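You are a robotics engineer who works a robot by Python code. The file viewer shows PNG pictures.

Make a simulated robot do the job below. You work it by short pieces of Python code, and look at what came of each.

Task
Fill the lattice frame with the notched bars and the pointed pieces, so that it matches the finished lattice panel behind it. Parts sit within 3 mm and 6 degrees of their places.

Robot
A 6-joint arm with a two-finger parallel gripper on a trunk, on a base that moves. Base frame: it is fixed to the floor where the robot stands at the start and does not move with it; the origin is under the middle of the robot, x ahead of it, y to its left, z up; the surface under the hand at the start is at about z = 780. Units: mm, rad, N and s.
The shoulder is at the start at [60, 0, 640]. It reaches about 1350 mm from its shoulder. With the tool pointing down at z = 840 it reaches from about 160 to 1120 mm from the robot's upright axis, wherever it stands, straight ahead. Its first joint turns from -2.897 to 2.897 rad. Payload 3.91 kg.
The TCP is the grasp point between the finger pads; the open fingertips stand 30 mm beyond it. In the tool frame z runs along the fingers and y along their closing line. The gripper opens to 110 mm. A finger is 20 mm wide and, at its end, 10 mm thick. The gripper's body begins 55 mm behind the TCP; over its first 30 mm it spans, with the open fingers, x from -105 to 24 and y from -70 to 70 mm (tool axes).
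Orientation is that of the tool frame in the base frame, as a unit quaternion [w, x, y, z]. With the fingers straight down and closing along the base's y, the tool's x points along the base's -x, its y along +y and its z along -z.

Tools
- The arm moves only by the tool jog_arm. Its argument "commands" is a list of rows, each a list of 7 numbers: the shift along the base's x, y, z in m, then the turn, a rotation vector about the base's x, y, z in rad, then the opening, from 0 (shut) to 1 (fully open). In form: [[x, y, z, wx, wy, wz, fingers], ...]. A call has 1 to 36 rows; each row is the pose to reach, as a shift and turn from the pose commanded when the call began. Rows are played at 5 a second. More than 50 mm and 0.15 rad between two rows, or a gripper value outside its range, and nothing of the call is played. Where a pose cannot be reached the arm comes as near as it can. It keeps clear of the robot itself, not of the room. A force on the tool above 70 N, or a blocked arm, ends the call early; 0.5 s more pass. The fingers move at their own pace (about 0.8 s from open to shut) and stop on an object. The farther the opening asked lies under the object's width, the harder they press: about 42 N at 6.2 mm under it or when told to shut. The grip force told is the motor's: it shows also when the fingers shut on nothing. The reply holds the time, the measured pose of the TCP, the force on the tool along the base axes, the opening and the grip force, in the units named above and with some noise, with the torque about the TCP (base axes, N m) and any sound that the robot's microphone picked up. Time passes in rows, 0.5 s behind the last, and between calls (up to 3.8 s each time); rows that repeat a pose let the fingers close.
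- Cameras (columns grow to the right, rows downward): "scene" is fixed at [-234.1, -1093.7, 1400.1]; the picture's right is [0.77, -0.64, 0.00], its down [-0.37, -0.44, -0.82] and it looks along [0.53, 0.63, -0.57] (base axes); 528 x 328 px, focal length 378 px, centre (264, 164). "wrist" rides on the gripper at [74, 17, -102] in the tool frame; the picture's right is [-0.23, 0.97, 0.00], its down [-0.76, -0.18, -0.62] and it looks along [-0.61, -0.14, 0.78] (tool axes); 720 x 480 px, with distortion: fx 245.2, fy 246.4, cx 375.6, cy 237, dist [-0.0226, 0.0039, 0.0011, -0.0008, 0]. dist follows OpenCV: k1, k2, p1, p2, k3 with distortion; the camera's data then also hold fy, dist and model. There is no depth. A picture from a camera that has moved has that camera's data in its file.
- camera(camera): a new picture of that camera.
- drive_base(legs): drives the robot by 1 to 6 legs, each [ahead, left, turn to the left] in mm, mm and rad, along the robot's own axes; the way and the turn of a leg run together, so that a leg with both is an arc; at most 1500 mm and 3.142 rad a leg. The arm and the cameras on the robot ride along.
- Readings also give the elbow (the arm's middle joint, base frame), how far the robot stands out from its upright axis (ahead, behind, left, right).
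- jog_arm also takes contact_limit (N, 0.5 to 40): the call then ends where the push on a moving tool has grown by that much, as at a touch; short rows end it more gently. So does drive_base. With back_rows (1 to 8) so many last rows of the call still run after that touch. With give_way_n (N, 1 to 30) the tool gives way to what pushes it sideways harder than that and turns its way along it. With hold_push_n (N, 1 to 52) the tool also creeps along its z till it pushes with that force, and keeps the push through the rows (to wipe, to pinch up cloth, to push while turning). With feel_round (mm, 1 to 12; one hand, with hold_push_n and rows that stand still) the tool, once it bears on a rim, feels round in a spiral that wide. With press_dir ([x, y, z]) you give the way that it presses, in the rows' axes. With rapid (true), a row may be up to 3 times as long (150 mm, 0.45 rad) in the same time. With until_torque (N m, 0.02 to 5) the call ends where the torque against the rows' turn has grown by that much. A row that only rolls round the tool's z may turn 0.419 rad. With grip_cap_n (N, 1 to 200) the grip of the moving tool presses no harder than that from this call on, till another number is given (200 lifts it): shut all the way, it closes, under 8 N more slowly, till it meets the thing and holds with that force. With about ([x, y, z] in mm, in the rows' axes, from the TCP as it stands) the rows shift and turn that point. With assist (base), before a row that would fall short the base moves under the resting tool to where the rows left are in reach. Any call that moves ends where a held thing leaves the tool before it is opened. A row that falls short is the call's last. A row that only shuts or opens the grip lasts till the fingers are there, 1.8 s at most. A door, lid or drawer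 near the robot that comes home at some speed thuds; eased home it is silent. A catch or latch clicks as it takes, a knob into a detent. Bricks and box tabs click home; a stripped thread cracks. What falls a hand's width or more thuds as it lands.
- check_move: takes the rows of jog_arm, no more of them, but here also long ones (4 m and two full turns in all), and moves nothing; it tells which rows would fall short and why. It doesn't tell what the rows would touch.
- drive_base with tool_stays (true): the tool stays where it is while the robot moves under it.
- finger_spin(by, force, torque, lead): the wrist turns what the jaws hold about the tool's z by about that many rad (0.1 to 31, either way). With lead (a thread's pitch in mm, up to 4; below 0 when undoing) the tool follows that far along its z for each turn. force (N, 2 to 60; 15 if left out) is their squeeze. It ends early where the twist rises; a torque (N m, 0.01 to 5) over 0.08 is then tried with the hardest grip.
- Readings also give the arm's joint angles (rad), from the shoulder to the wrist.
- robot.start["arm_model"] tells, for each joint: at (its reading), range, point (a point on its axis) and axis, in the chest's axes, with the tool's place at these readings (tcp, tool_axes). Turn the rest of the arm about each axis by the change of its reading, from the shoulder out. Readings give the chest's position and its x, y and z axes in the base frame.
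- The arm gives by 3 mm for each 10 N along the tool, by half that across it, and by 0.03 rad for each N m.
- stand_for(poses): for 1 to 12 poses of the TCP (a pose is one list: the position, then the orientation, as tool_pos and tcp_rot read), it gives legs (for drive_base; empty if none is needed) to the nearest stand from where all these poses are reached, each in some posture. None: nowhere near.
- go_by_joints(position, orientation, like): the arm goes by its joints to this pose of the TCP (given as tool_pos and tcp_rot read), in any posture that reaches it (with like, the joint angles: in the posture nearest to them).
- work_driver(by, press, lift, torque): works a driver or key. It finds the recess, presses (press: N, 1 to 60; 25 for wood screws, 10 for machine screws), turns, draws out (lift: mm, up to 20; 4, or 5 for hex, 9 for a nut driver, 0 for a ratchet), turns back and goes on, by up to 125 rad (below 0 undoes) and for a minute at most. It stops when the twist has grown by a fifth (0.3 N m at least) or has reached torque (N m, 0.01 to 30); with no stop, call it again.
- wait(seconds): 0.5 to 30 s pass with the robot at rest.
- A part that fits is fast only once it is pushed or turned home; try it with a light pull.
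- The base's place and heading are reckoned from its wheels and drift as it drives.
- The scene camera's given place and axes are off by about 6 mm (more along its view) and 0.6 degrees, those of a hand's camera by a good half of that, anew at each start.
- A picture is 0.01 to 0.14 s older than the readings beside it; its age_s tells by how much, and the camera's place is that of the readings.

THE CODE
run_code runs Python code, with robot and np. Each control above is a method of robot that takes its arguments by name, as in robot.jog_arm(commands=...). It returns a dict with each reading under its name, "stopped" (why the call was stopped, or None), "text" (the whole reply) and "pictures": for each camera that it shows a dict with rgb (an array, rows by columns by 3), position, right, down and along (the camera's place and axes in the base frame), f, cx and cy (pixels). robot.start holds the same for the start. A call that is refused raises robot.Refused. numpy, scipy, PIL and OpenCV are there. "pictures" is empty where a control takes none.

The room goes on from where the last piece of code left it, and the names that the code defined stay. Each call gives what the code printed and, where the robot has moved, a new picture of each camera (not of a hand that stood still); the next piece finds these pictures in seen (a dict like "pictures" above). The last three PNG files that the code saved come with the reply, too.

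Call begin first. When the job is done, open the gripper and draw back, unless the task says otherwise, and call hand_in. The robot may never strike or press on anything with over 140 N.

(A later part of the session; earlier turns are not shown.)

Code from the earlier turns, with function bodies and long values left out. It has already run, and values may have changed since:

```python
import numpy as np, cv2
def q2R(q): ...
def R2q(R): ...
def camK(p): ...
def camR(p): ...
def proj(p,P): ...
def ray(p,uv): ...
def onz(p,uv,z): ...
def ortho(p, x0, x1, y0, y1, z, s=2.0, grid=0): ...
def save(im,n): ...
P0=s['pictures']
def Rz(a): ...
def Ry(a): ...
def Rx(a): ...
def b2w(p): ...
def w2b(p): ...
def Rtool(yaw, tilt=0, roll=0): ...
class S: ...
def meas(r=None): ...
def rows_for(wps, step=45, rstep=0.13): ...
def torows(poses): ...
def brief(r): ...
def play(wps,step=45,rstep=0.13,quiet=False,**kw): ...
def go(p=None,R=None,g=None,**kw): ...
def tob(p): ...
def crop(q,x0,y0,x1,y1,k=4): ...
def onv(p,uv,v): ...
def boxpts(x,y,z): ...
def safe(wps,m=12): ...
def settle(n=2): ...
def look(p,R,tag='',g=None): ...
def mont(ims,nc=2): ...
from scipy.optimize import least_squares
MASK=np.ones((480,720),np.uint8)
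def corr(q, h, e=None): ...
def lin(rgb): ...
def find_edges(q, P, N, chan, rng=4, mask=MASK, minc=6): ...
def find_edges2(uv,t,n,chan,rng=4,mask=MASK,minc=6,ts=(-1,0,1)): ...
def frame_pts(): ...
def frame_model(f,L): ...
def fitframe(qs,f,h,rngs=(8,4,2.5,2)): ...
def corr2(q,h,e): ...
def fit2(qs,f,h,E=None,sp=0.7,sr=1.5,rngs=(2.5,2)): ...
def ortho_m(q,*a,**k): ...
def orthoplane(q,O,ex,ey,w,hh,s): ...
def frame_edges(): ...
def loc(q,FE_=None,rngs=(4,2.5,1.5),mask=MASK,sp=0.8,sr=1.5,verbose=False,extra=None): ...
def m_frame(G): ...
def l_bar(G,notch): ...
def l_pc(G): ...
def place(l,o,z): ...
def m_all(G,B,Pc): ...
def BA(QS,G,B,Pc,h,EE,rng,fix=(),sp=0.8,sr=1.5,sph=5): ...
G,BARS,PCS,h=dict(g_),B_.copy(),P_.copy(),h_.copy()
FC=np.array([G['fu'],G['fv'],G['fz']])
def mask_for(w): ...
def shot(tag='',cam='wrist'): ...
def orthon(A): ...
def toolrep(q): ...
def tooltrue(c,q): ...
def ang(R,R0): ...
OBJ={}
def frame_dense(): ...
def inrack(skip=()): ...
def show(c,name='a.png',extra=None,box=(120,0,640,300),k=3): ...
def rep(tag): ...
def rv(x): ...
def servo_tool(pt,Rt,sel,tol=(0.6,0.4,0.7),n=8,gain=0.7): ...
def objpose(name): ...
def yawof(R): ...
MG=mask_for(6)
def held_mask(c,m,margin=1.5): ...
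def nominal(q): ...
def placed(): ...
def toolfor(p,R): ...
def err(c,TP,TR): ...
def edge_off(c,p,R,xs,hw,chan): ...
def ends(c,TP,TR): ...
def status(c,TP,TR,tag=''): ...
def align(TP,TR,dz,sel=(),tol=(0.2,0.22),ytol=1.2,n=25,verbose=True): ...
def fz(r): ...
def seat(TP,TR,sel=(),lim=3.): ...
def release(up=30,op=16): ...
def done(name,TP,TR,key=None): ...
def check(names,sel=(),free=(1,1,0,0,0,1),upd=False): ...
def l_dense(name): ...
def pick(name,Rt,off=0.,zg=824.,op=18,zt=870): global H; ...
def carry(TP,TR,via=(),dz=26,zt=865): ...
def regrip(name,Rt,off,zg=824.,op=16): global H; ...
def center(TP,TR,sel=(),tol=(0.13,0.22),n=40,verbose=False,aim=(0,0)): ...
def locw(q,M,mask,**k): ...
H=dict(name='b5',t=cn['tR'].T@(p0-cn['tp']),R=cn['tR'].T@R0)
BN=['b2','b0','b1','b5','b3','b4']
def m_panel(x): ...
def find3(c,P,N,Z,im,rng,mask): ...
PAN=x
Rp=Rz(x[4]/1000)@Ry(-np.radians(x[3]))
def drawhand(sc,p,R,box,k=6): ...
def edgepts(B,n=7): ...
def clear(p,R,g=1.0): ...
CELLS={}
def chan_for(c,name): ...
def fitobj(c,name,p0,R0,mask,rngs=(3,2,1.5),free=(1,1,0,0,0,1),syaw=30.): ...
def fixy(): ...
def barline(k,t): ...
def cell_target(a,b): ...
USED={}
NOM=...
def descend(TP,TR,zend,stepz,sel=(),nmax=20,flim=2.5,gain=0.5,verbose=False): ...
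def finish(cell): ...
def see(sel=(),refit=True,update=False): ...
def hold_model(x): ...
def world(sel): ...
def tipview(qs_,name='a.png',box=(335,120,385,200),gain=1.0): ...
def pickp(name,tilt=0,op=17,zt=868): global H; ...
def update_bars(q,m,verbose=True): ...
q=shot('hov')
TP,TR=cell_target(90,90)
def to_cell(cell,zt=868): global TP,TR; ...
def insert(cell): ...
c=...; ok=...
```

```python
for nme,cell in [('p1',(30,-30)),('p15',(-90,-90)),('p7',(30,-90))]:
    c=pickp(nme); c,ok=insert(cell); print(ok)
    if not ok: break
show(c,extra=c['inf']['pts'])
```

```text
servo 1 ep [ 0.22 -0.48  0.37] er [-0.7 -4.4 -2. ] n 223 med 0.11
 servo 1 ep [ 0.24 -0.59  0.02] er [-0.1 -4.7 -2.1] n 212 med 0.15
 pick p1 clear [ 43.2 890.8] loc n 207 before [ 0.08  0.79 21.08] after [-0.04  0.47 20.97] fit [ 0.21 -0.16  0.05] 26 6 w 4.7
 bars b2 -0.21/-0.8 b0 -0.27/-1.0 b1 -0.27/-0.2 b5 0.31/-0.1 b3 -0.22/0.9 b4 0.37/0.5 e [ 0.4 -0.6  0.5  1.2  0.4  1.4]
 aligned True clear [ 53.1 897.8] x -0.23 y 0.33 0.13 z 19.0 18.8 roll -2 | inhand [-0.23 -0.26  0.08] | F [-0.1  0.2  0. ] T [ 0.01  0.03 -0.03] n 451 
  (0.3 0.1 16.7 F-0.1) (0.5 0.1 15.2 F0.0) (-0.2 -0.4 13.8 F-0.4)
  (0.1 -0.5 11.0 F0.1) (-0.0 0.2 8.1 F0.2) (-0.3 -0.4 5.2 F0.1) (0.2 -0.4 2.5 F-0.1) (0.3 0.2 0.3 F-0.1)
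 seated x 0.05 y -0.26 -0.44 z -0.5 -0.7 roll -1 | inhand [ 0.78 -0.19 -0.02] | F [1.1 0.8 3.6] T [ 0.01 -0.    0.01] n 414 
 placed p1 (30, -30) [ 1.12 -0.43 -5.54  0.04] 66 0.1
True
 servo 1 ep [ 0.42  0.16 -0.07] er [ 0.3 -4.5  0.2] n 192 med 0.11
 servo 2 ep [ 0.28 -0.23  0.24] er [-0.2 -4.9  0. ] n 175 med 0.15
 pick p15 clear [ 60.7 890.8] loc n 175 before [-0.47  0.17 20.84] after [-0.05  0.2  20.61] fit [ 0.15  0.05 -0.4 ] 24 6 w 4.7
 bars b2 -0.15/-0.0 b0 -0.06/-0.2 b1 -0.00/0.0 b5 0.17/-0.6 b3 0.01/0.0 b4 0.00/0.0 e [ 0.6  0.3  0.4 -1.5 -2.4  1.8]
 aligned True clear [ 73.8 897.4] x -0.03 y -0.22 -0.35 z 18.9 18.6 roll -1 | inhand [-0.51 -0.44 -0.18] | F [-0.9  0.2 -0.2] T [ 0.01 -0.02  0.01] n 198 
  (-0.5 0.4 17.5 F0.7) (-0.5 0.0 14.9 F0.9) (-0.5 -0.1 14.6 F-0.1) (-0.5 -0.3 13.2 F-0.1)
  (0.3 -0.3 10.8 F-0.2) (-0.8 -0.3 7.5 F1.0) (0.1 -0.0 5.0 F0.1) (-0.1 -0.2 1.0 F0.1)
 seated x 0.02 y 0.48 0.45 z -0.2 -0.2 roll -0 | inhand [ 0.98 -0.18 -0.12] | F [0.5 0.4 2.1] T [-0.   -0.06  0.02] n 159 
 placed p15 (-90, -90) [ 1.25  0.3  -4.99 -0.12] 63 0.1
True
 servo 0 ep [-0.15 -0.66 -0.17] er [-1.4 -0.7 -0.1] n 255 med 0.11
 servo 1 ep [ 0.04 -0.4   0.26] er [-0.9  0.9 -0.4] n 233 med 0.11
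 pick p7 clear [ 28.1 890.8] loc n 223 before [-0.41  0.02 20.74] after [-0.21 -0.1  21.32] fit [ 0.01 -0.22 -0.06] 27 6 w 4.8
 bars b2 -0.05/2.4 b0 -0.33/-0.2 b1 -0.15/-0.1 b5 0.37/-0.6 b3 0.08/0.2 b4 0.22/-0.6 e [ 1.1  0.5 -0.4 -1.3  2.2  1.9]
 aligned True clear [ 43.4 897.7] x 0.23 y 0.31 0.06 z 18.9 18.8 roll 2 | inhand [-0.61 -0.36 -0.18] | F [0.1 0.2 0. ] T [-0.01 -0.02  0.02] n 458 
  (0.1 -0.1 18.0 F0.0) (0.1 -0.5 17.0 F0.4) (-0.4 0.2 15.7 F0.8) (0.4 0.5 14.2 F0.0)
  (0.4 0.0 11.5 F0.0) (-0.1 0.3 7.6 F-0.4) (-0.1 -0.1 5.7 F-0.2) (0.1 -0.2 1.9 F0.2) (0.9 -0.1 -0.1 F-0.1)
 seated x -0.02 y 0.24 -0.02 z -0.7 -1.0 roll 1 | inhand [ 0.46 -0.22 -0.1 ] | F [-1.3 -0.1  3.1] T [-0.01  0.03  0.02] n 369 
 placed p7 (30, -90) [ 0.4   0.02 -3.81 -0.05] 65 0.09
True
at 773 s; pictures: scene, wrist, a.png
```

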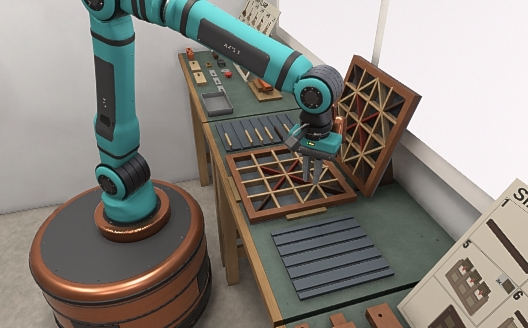

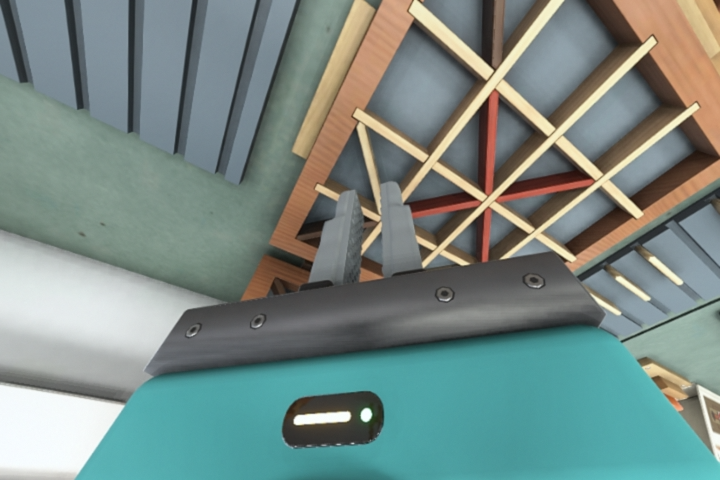

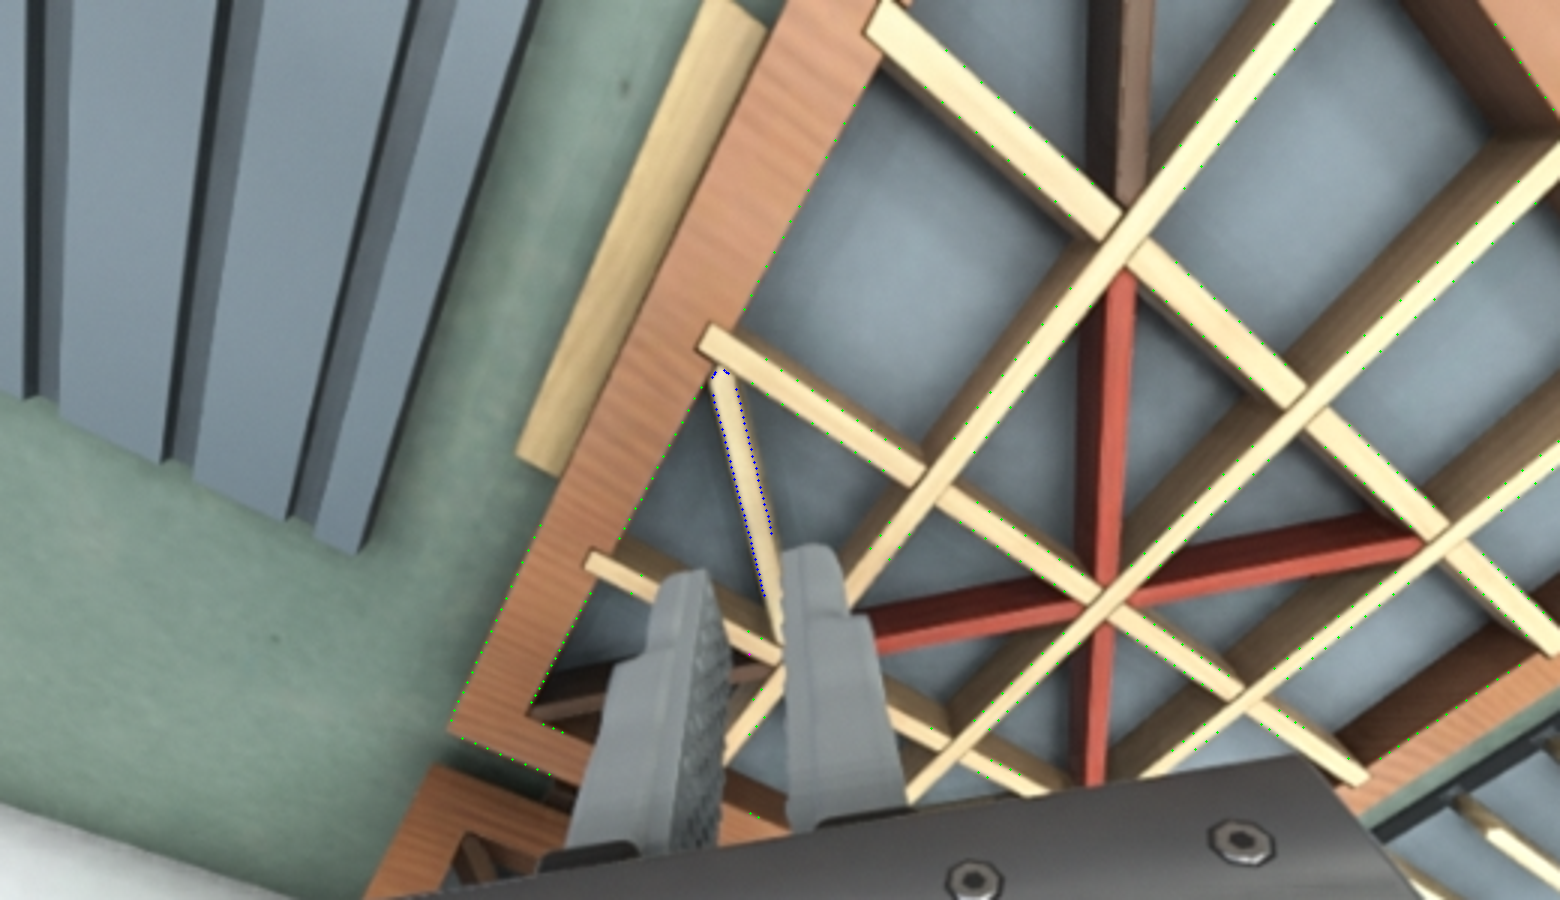

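```python
for nme,cell in [('p5',(-90,90)),('p6',(30,90)),('p0',(-30,-90))]:
    c=pickp(nme); c,ok=insert(cell); print(ok)
    if not ok: break
show(c,extra=c['inf']['pts'])
```

```text
servo 1 ep [-0.23 -0.48  0.08] er [-0.6 -2.7  0.4] n 250 med 0.12
 servo 0 ep [ 0.29 -0.2   0.56] er [ 0.1 -3.2  0.2] n 233 med 0.12
 pick p5 clear [ 47.2 890.8] loc n 236 before [-0.23  0.41 20.49] after [-0.07  0.09 21.07] fit [ 0.    0.09 -0.36] 27 6 w 4.8
 bars b2 -0.10/0.4 b0 -0.17/0.5 b1 -0.00/-0.0 b5 -0.00/-0.0 b3 -0.07/0.3 b4 0.13/-0.1 e [ 0.3 -0.8 -0.6 -0.9  3.   0.8]
 aligned True clear [ 84.  897.5] x 0.04 y -0.07 0.07 z 18.5 18.5 roll -3 | inhand [-0.62 -0.56 -0.24] | F [ 0.2 -0.7 -0.1] T [ 0.01  0.02 -0.05] n 200 
  (-0.4 -0.3 17.1 F0.2) (-0.2 -0.2 15.9 F0.8) (-0.1 -0.3 14.6 F-0.2) (0.0 -0.3 13.4 F-0.3)
  (0.4 -0.3 10.1 F0.2) (0.4 0.4 7.3 F-0.1) (-0.1 -0.1 3.9 F0.1) (0.1 -0.2 0.7 F-0.2)
 seated x 0.37 y -0.32 -0.18 z -0.7 -0.6 roll -2 | inhand [ 0.81 -0.2  -0.15] | F [-0.5  0.6  3.2] T [0.   0.01 0.02] n 152 
 placed p5 (-90, 90) [ 1.23 -0.5  -6.51 -0.18] 57 0.11
True
 servo 1 ep [-0.46 -0.32 -0.18] er [ 5.5 -5.5  0.5] n 257 med 0.10
 servo 0 ep [ 0.11 -0.03 -0.44] er [ 4.8 -5.4  0.7] n 244 med 0.10
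 pick p6 clear [ 59.  890.8] loc n 236 before [ 0.28 -0.33 21.67] after [ 0.45 -0.39 21.45] fit [ 0.   -0.24 -0.04] 28 6 w 5.0
 bars b2 0.16/-2.1 b0 -0.39/-0.3 b1 -0.14/0.5 b5 0.24/-0.3 b3 0.06/0.1 b4 -0.11/2.2 e [ 1.1 -0.2  1.1 -0.1  0.6  3.5]
 aligned True clear [ 53.3 898.5] x 0.12 y -0.28 -0.20 z 18.8 19.1 roll -5 | inhand [-0.52 -0.34 -0.11] | F [-1.1  0.9 -0.4] T [-0.02  0.02 -0.01] n 496 
  (-0.6 0.1 18.8 F0.0) (-0.4 0.1 17.1 F0.1) (0.0 0.1 15.4 F-0.2) (0.2 -0.0 14.0 F0.1)
  (-0.1 -0.4 11.2 F-0.2) (0.2 -0.4 7.4 F0.2) (0.2 0.5 5.3 F0.1) (-0.2 -0.1 2.2 F-0.0) (0.3 0.0 0.5 F-0.2)
 seated x 0.25 y 0.35 0.46 z -0.3 -0.4 roll -4 | inhand [ 0.27 -0.22 -0.08] | F [ 0.6 -0.2  4.1] T [-0.05 -0.02  0.  ] n 419 
 placed p6 (30, 90) [ 0.64  0.44 -0.13 -0.06] 64 0.09
True
 servo 1 ep [-0.3   0.25  0.37] er [-1.9 -6.   0.3] n 277 med 0.19
 servo 2 ep [-0.16  0.14  0.01] er [-1.9 -6.1  0.3] n 256 med 0.18
 pick p0 clear [ 66.4 890.8] loc n 252 before [ 0.04 -0.62 21.05] after [-0.39 -0.48 21.22] fit [-0.08 -0.15 -0.01] 28 6 w 4.6
 bars b2 0.14/-1.1 b0 -0.31/-0.5 b1 0.20/-0.6 b5 0.27/0.2 b3 0.15/1.5 b4 -0.12/0.1 e [-0.  -1.3  0.4 -0.2  0.1  2.2]
 aligned True clear [111.1 897.8] x -0.16 y -0.18 -0.10 z 19.2 19.1 roll -4 | inhand [-0.56 -0.25 -0.11] | F [-0.5  0.3 -0.8] T [ 0.02 -0.04 -0.01] n 375 
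  (0.3 -0.2 18.4 F0.0) (-0.4 -0.6 16.9 F0.1) (0.6 -0.2 15.5 F0.5) (0.2 -0.6 14.7 F-0.0) (-0.2 0.2 13.2 F-0.0)
  (0.1 0.1 10.4 F-0.1) (0.2 0.8 6.7 F-0.1) (-0.2 0.3 3.8 F-0.1) (-0.0 -0.9 0.4 F0.3)
 seated x -0.14 y -0.89 -0.94 z -0.2 -0.2 roll -1 | inhand [ 0.35 -0.09 -0.09] | F [2.5 1.6 2.8] T [ 0.03 -0.01 -0.04] n 322 
 placed p0 (-30, -90) [ 0.45 -0.99 -5.11 -0.04] 65 0.1
True
at 875 s; pictures: scene, wrist, a.png
```

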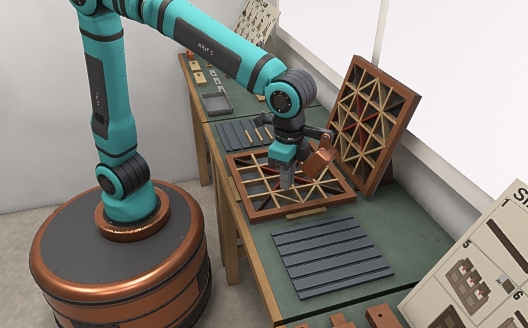

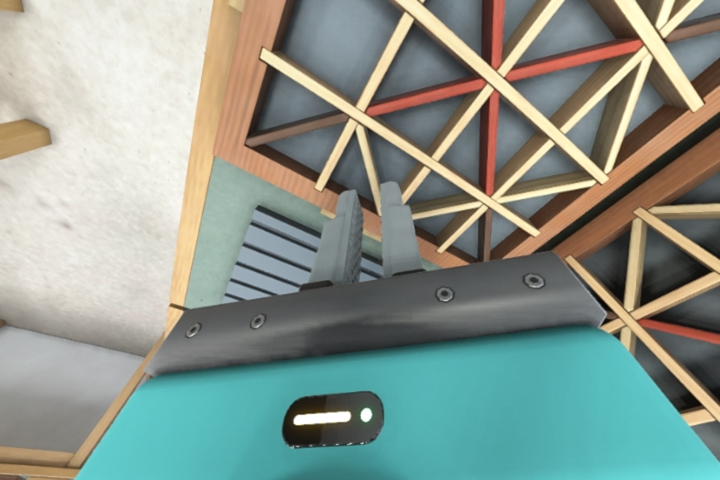

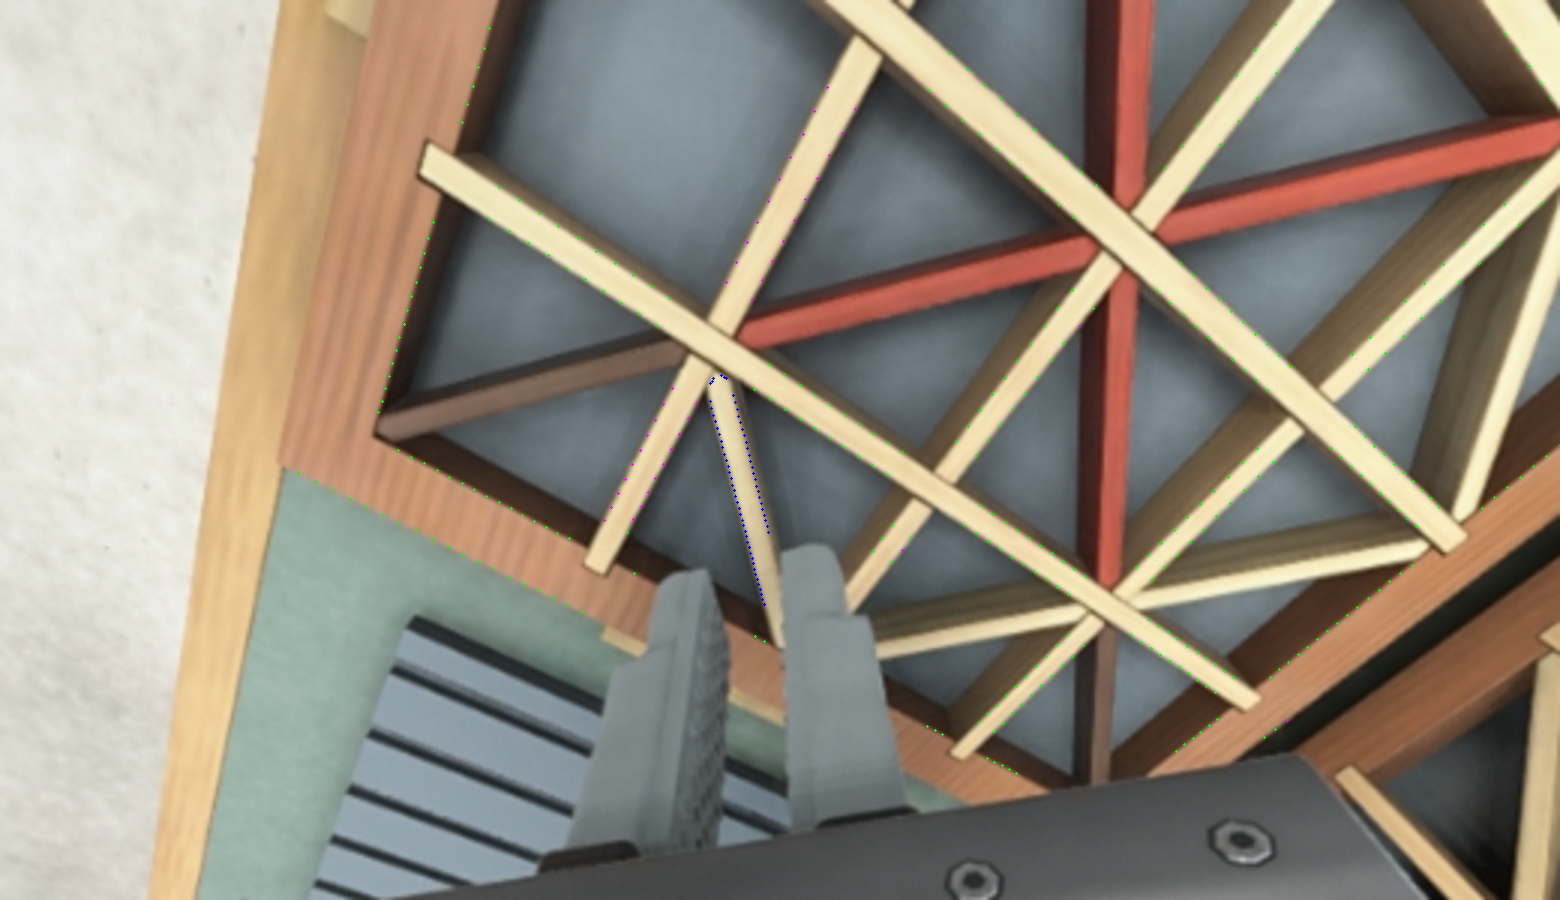

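```python
print([k for k in CELLS if k not in USED],inrack())
for nme,cell in [('p2',(-30,90)),('p4',(-90,-30)),('p3',(-90,30))]:
    c=pickp(nme); c,ok=insert(cell); print(ok)
    if not ok: break
show(c,extra=c['inf']['pts'])
```

```text
[(-90, 30), (-90, -30), (-30, 90)] ['p2', 'p3', 'p4']
 servo 0 ep [ 0.07 -0.96 -0.17] er [ 2.1 -8.2  2.7] n 257 med 0.11
 servo 1 ep [-0.1  -0.63 -0.44] er [ 2.  -7.4  2.5] n 254 med 0.11
 pick p2 clear [119.  890.8] loc n 249 before [-0.43  0.12 21.36] after [-0.56  0.23 21.27] fit [-0.07 -0.17 -0.05] 27 6 w 4.6
 bars b2 -0.26/0.1 b0 0.11/1.4 b1 0.25/-0.5 b5 0.26/0.3 b3 0.00/0.6 b4 -0.38/-0.7 e [ 0.3  0.2 -0.8  0.2  0.5  1.5]
 aligned True clear [107.  898.2] x -0.06 y 0.35 0.21 z 19.3 19.3 roll -2 | inhand [-0.73 -0.27 -0.15] | F [-0.  -0.6 -1.5] T [ 0.02 -0.03 -0.01] n 598 
  (-0.1 -0.3 17.5 F0.2) (0.6 -0.1 16.6 F0.8) (0.2 0.3 15.0 F0.1) (0.1 0.1 13.7 F0.2)
  (-0.3 0.4 10.1 F-0.5) (-0.3 0.1 7.3 F-0.3) (-0.4 -0.2 4.4 F-0.0) (0.3 -0.2 1.4 F-0.1) (-0.2 0.2 0.6 F0.2)
 seated x -0.19 y -0.14 -0.30 z 0.3 -0.0 roll -2 | inhand [ 0.36 -0.09 -0.1 ] | F [0.4 0.  3.9] T [0.   0.05 0.01] n 538 
 placed p2 (-30, 90) [ 0.57 -0.33 -4.54 -0.05] 63 0.1
True
 servo 1 ep [-0.53 -0.35  0.26] er [-3.3 -5.6 -2. ] n 272 med 0.12
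 servo 0 ep [-0.05 -0.21 -0.67] er [-3.2 -5.2 -1.5] n 260 med 0.11
 pick p4 clear [ 79.5 890.8] loc n 257 before [-0.2  -0.01 21.42] after [-0.15  0.01 21.24] fit [-0.04 -0.18 -0.05] 28 6 w 4.5
 bars b2 -0.34/0.1 b0 -0.11/-0.8 b1 0.14/-0.1 b5 0.17/-0.1 b3 0.17/0.6 b4 -0.15/0.1 e [-0.  -0.9 -0.8 -0.2  0.5  1.1]
 aligned True clear [ 98.2 898. ] x -0.11 y 0.01 0.10 z 19.0 18.9 roll -1 | inhand [-0.6  -0.32 -0.14] | F [-0.1  0.6 -0.4] T [-0.   -0.01  0.01] n 408 
  (0.3 -1.0 17.8 F-0.3) (0.1 -0.1 16.6 F-0.1) (0.2 -0.1 15.2 F-0.3) (0.4 -0.2 14.9 F-0.2) (0.0 -0.4 12.8 F0.3)
  (0.3 -0.5 9.0 F0.3) (0.6 -0.6 6.4 F-0.1) (-0.5 0.0 3.7 F1.5) (-0.6 0.1 1.0 F1.7)
 seated x -0.61 y 0.10 0.03 z 0.7 0.5 roll 1 | inhand [ 0.36 -0.11 -0.08] | F [3.8 1.4 1.4] T [ 0.07 -0.05 -0.08] n 338 
 placed p4 (-90, -30) [ 0.27  0.03 -1.64 -0.01] 62 0.09
True
 servo 1 ep [ 0.17  0.27 -0.44] er [1.8 0.4 0.1] n 258 med 0.10
 servo 4 ep [ 0.12  0.12 -0.53] er [ 2.1  0.4 -0. ] n 254 med 0.11
 pick p3 clear [127.4 890.8] loc n 252 before [ 0.16  0.09 21.49] after [ 0.55  0.06 21.4 ] fit [ 0.17 -0.17 -0.04] 28 6 w 4.6
 bars b2 -0.25/0.5 b0 -0.11/-0.4 b1 0.09/0.4 b5 -0.22/0.7 b3 0.25/-0.8 b4 -0.07/0.3 e [ 0.9 -0.3  0.5 -3.5  2.4  1.3]
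 aligned True clear [121.9 898.3] x 0.12 y -0.10 -0.30 z 19.0 18.8 roll 1 | inhand [-0.44 -0.25 -0.12] | F [0.8 0.6 0.4] T [ 0.   -0.02  0.  ] n 504 
  (0.1 -0.3 16.8 F0.2) (0.4 0.5 15.5 F0.4) (0.4 0.4 14.2 F-0.1)
  (0.3 -0.0 10.6 F0.4) (-0.1 0.1 8.0 F-0.1) (0.4 -0.0 4.5 F0.2) (0.3 -0.2 2.1 F-0.4) (-0.0 0.1 0.0 F0.9)
 seated x -0.04 y 0.18 -0.02 z 0.1 -0.1 roll 1 | inhand [ 0.49 -0.1  -0.09] | F [-0.6  0.9  4.2] T [ 0.01 -0.    0.  ] n 435 
 placed p3 (-90, 30) [ 0.61  0.09 -4.68 -0.01] 61 0.1
True
at 973 s; pictures: scene, wrist, a.png
```

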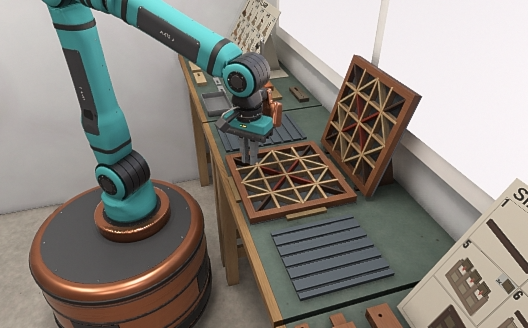

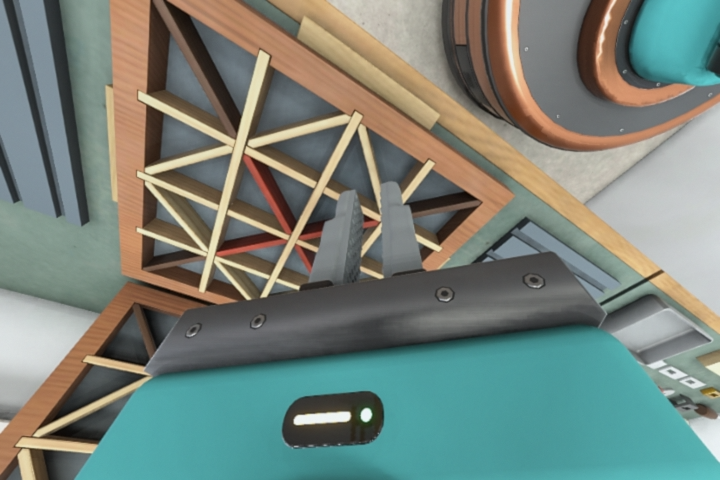

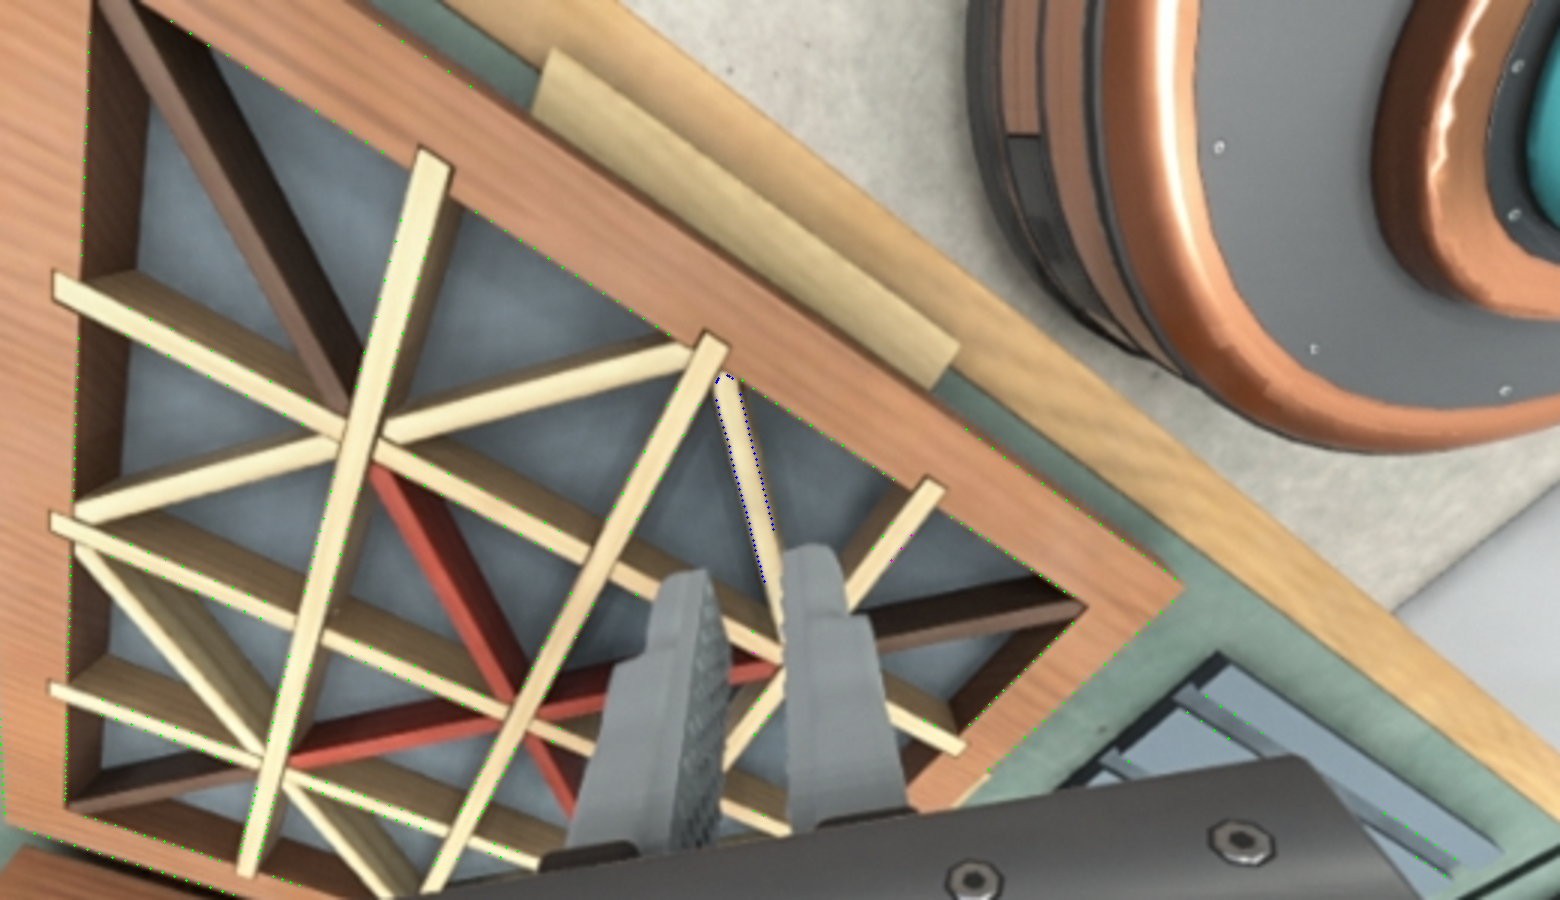

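```python
go([470,-340,930],g=1.0,quiet=True)
qf=[look(p,Rtool(y,t),'final') for p,y,t in [([490,-350,950],45,5),([490,-350,950],0,5),([500,-340,950],-45,5),([510,-340,950],-90,5),([510,-350,950],-135,5),([520,-350,950],-180,5)]]
cf=[locw(q,frame_dense(),MASK) for q in qf]
def multi(name,p0,R0):
    l=l_dense(name); 
    if name[0]=='b': l=l[(abs(l[:,2])<.1)|(abs(l[:,0])>100)]
    L=np.c_[l[:,:2],np.zeros(len(l))]; N=np.c_[l[:,2:],np.zeros(len(l))]; x=np.zeros(6)
    def pose(x): return p0+R0@x[:3],R0@rv([0,x[3],x[4]])
    for rng in(2.5,1.5):
        p,R=pose(x); ob=[find_edges(c,(L+N*x[5])@R.T+p,N@R.T,lin(c['rgb'])[...,0],rng,MASK,minc=4) for c in cf]
        def res(x):
            p,R=pose(x); return np.concatenate([((proj(c,(L+N*x[5])[ok]@R.T+p)-uv[ok])*n[ok]).sum(1) for c,(uv,n,ok) in zip(cf,ob)]+[x/[2,2,3,50,50,.5]*.3])
        sol=least_squares(res,x,loss='soft_l1',f_scale=0.3); x=sol.x
    print('%-4s along %.1f across %.1f height %.1f pitch %.1f deg turn %.1f deg  n %d'%(name,*x[:3],*np.degrees(x[3:5]/1000),len(sol.fun)))
for k in BN: multi(k,np.array([NOM[k][0],NOM[k][1],FC[2]]),Rz(NOM[k][2]/1000))
for cell,k in USED.items():
    print(cell,OBJ[k]['col'],end=' '); multi(k,FC+[cell[0],cell[1],0],Rz(np.radians(CELLS[cell][0])))
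st=np.array([ortho_m(c,FC[0]-145,FC[0]+145,FC[1]-145,FC[1]+145,FC[2],2.6).astype(float) for c in cf]); st[st.sum(-1)<30]=np.nan
A=np.nan_to_num(np.nanmedian(st,0)).astype(np.uint8)
q0=P0['wrist']; q0=tob(q0)
B=orthoplane(corr(q0,h),PAN[:3],[0,-1,0],Rp[:,0],290,290,2.6)
save(np.hstack([A,B[:A.shape[0]]]),'a.png')
```

```text
t975 p [ 489.  -351.2  951.4] err [-1.  -1.2  1.4] rot [0.19 0.02 0.14] F [ 0.5 -0.2  0. ] T [ 0.04 -0.01  0.  ] w 109.7 gf 0.0  
t978 p [ 489.2 -349.5  950. ] err [-0.8  0.5  0. ] rot [0.15 0.06 0.1 ] F [ 0.3 -0.1  0.4] T [-0.   -0.02  0.01] w 109.7 gf 0.0  
t980 p [ 499.6 -338.5  950.6] err [-0.4  1.5  0.6] rot [ 0.02 -0.26 -0.1 ] F [-0.9 -0.  -1.1] T [ 0.03  0.   -0.02] w 109.7 gf 0.0  
t982 p [ 510.  -340.   949.4] err [ 0.   0.  -0.6] rot [ 0.18  0.14 -0.07] F [-0.1 -0.3  1.1] T [0.03 0.01 0.01] w 109.7 gf 0.0  
t984 p [ 509.4 -348.7  950.9] err [-0.6  1.3  0.9] rot [0.32 0.05 0.15] F [0.3 0.7 0.7] T [-0.01 -0.   -0.02] w 109.7 gf 0.1  
t986 p [ 519.9 -348.4  950.3] err [-0.1  1.6  0.3] rot [-0.04 -0.04  0.1 ] F [ 0.3  0.1 -0.2] T [-0.02  0.01  0.  ] w 109.7 gf 0.0  
b2   along -0.0 across -0.1 height 0.1 pitch -0.0 deg turn -0.1 deg  n 1183
b0   along 0.1 across -0.1 height 0.0 pitch 0.1 deg turn -0.1 deg  n 1314
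b1   along 0.1 across 0.2 height -0.1 pitch 0.1 deg turn 0.0 deg  n 1223
b5   along -0.0 across -0.3 height -0.0 pitch 0.0 deg turn 0.0 deg  n 1205
b3   along 0.0 across 0.3 height -0.1 pitch 0.1 deg turn -0.0 deg  n 1314
b4   along 0.0 across 0.4 height -0.0 pitch 0.0 deg turn -0.0 deg  n 1225
(-30, 30) R p8   along 1.4 across -0.1 height -0.2 pitch 0.1 deg turn 0.1 deg  n 570
(-30, -30) R p9   along -1.2 across 0.1 height -0.3 pitch -1.1 deg turn 0.1 deg  n 601
(30, 30) R p10  along -1.5 across 0.3 height -0.1 pitch 0.3 deg turn -0.1 deg  n 570
(90, 90) D p11  along 1.6 across 0.3 height -1.1 pitch 0.1 deg turn -0.0 deg  n 446
(90, 30) L p12  along -0.1 across -0.0 height -0.2 pitch 0.9 deg turn 0.2 deg  n 587
(90, -30) L p13  along -0.3 across -0.0 height 0.0 pitch 0.0 deg turn -0.1 deg  n 581
(90, -90) D p14  along -1.3 across 0.3 height -0.6 pitch -0.4 deg turn 0.1 deg  n 509
(30, -30) R p1   along 1.8 across -0.2 height -0.2 pitch 0.6 deg turn -0.2 deg  n 583
(-90, -90) D p15  along -1.0 across 0.3 height -1.4 pitch 1.6 deg turn -0.6 deg  n 477
(30, -90) L p7   along -0.3 across -0.0 height -0.3 pitch -0.9 deg turn 0.3 deg  n 582
(-90, 90) D p5   along -0.7 across -0.2 height -1.5 pitch 0.4 deg turn 0.2 deg  n 500
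(30, 90) L p6   along 0.1 across 0.4 height -0.1 pitch -0.3 deg turn -0.0 deg  n 569
(-30, -90) L p0   along 0.3 across -0.7 height 0.1 pitch 1.0 deg turn -0.5 deg  n 554
(-30, 90) L p2   along 0.1 across 0.1 height 0.0 pitch 0.6 deg turn -0.1 deg  n 589
(-90, -30) L p4   along -0.5 across 0.1 height 0.1 pitch -0.1 deg turn -0.0 deg  n 606
(-90, 30) L p3   along -0.2 across 0.4 height 0.1 pitch -0.9 deg turn -0.4 deg  n 606
at 986 s; pictures: scene, wrist, a.png
```

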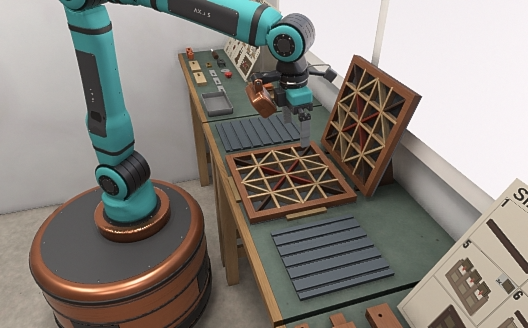

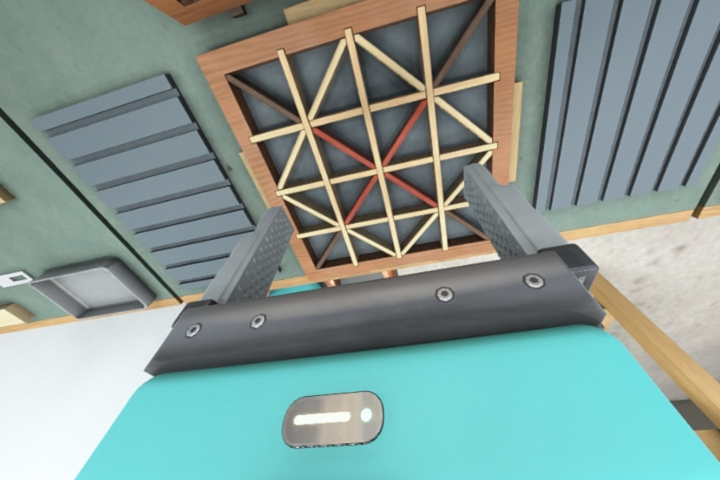

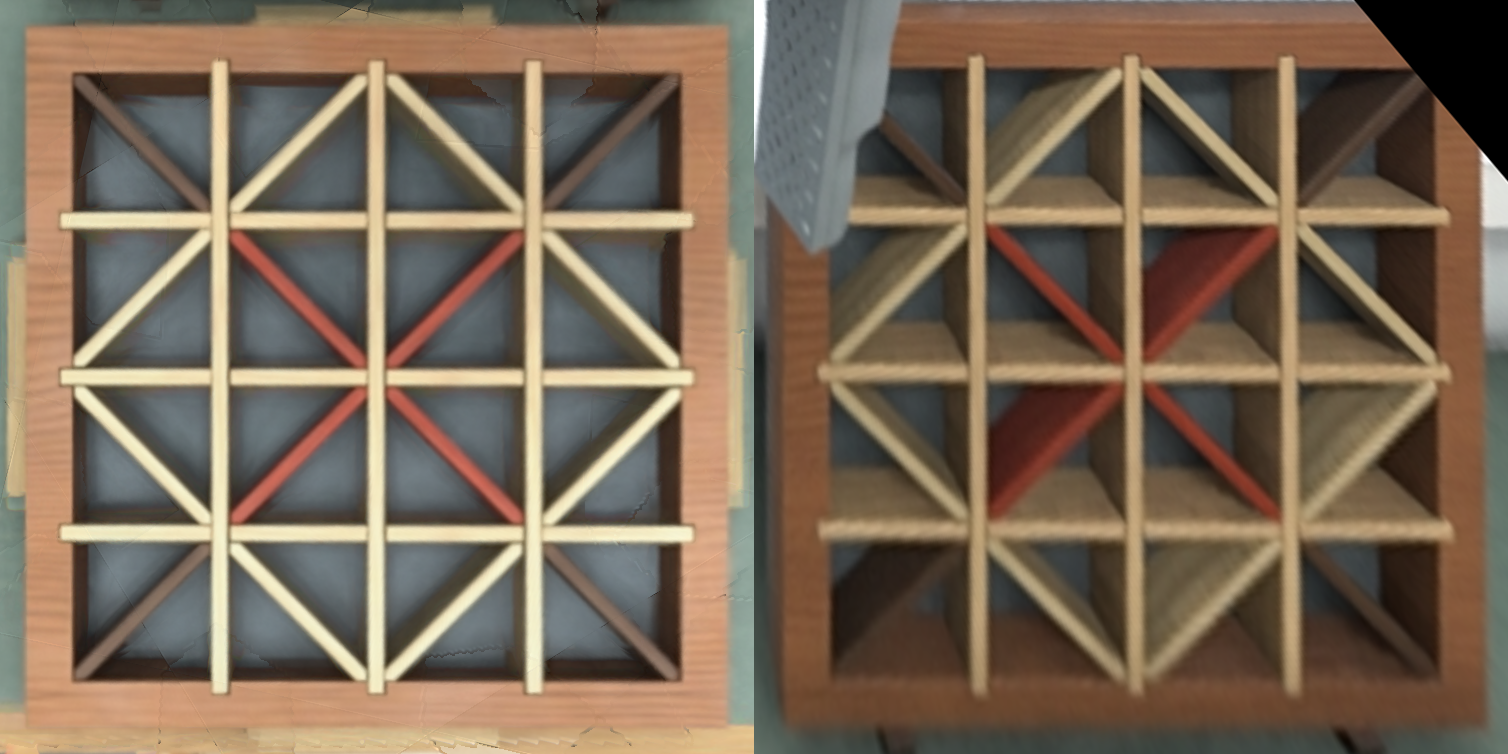

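```python
w=[([490,-340,1020],None,1.),([490,-300,1060],Rtool(-90),1.),([490,-260,1100],Rtool(0),1.),(None,None,1.,2)]
print(safe(w)); play(w)
r=robot.wait(seconds=2)
sc=shot('s','scene')
save(np.hstack([crop(P0['scene'],170,30,480,328,2),crop(sc,170,30,480,328,2)]),'a.png')
```

```text
[119.7 999.4]
t992 p [ 490.1 -259.5 1100.2] err [0.1 0.5 0.2] rot [-0.2   0.43  0.13] F [-0.9  0.4  0.3] T [ 0.01 -0.01  0.02] w 109.7 gf 0.1
at 994 s; pictures: scene, wrist, a.png
```

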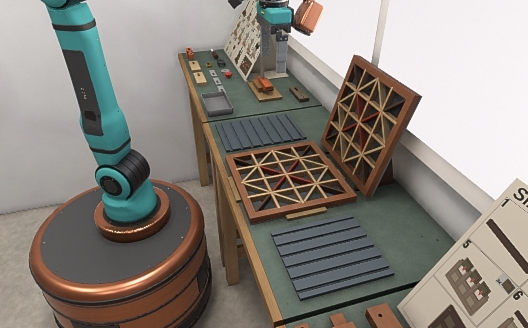

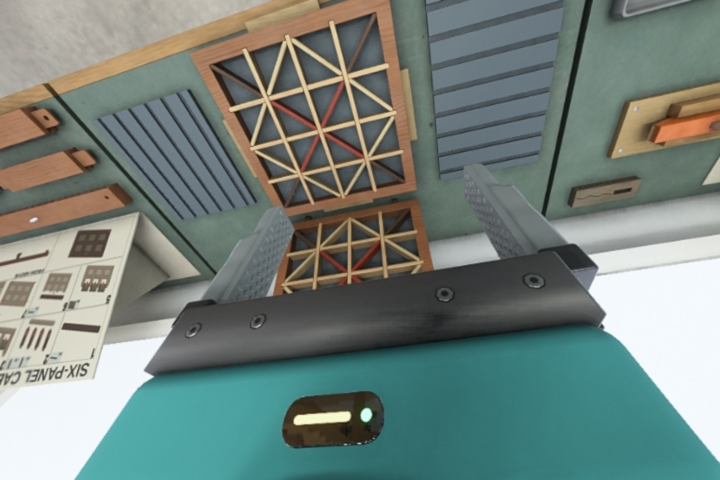

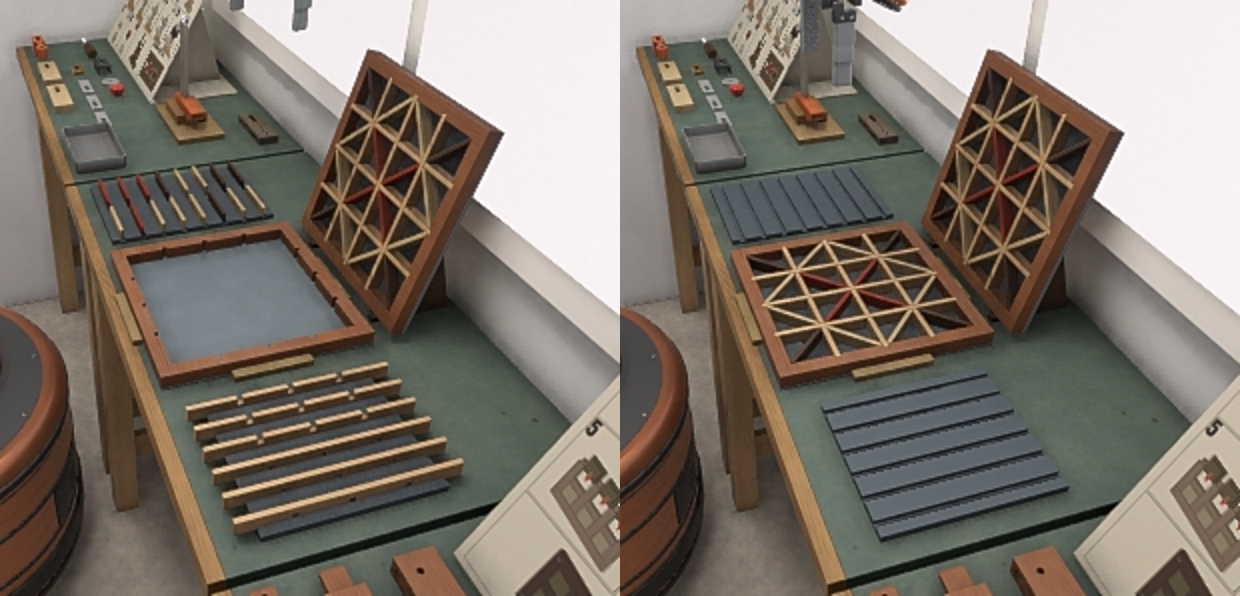

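Request:
hand_in()

```text
Handed in.
```

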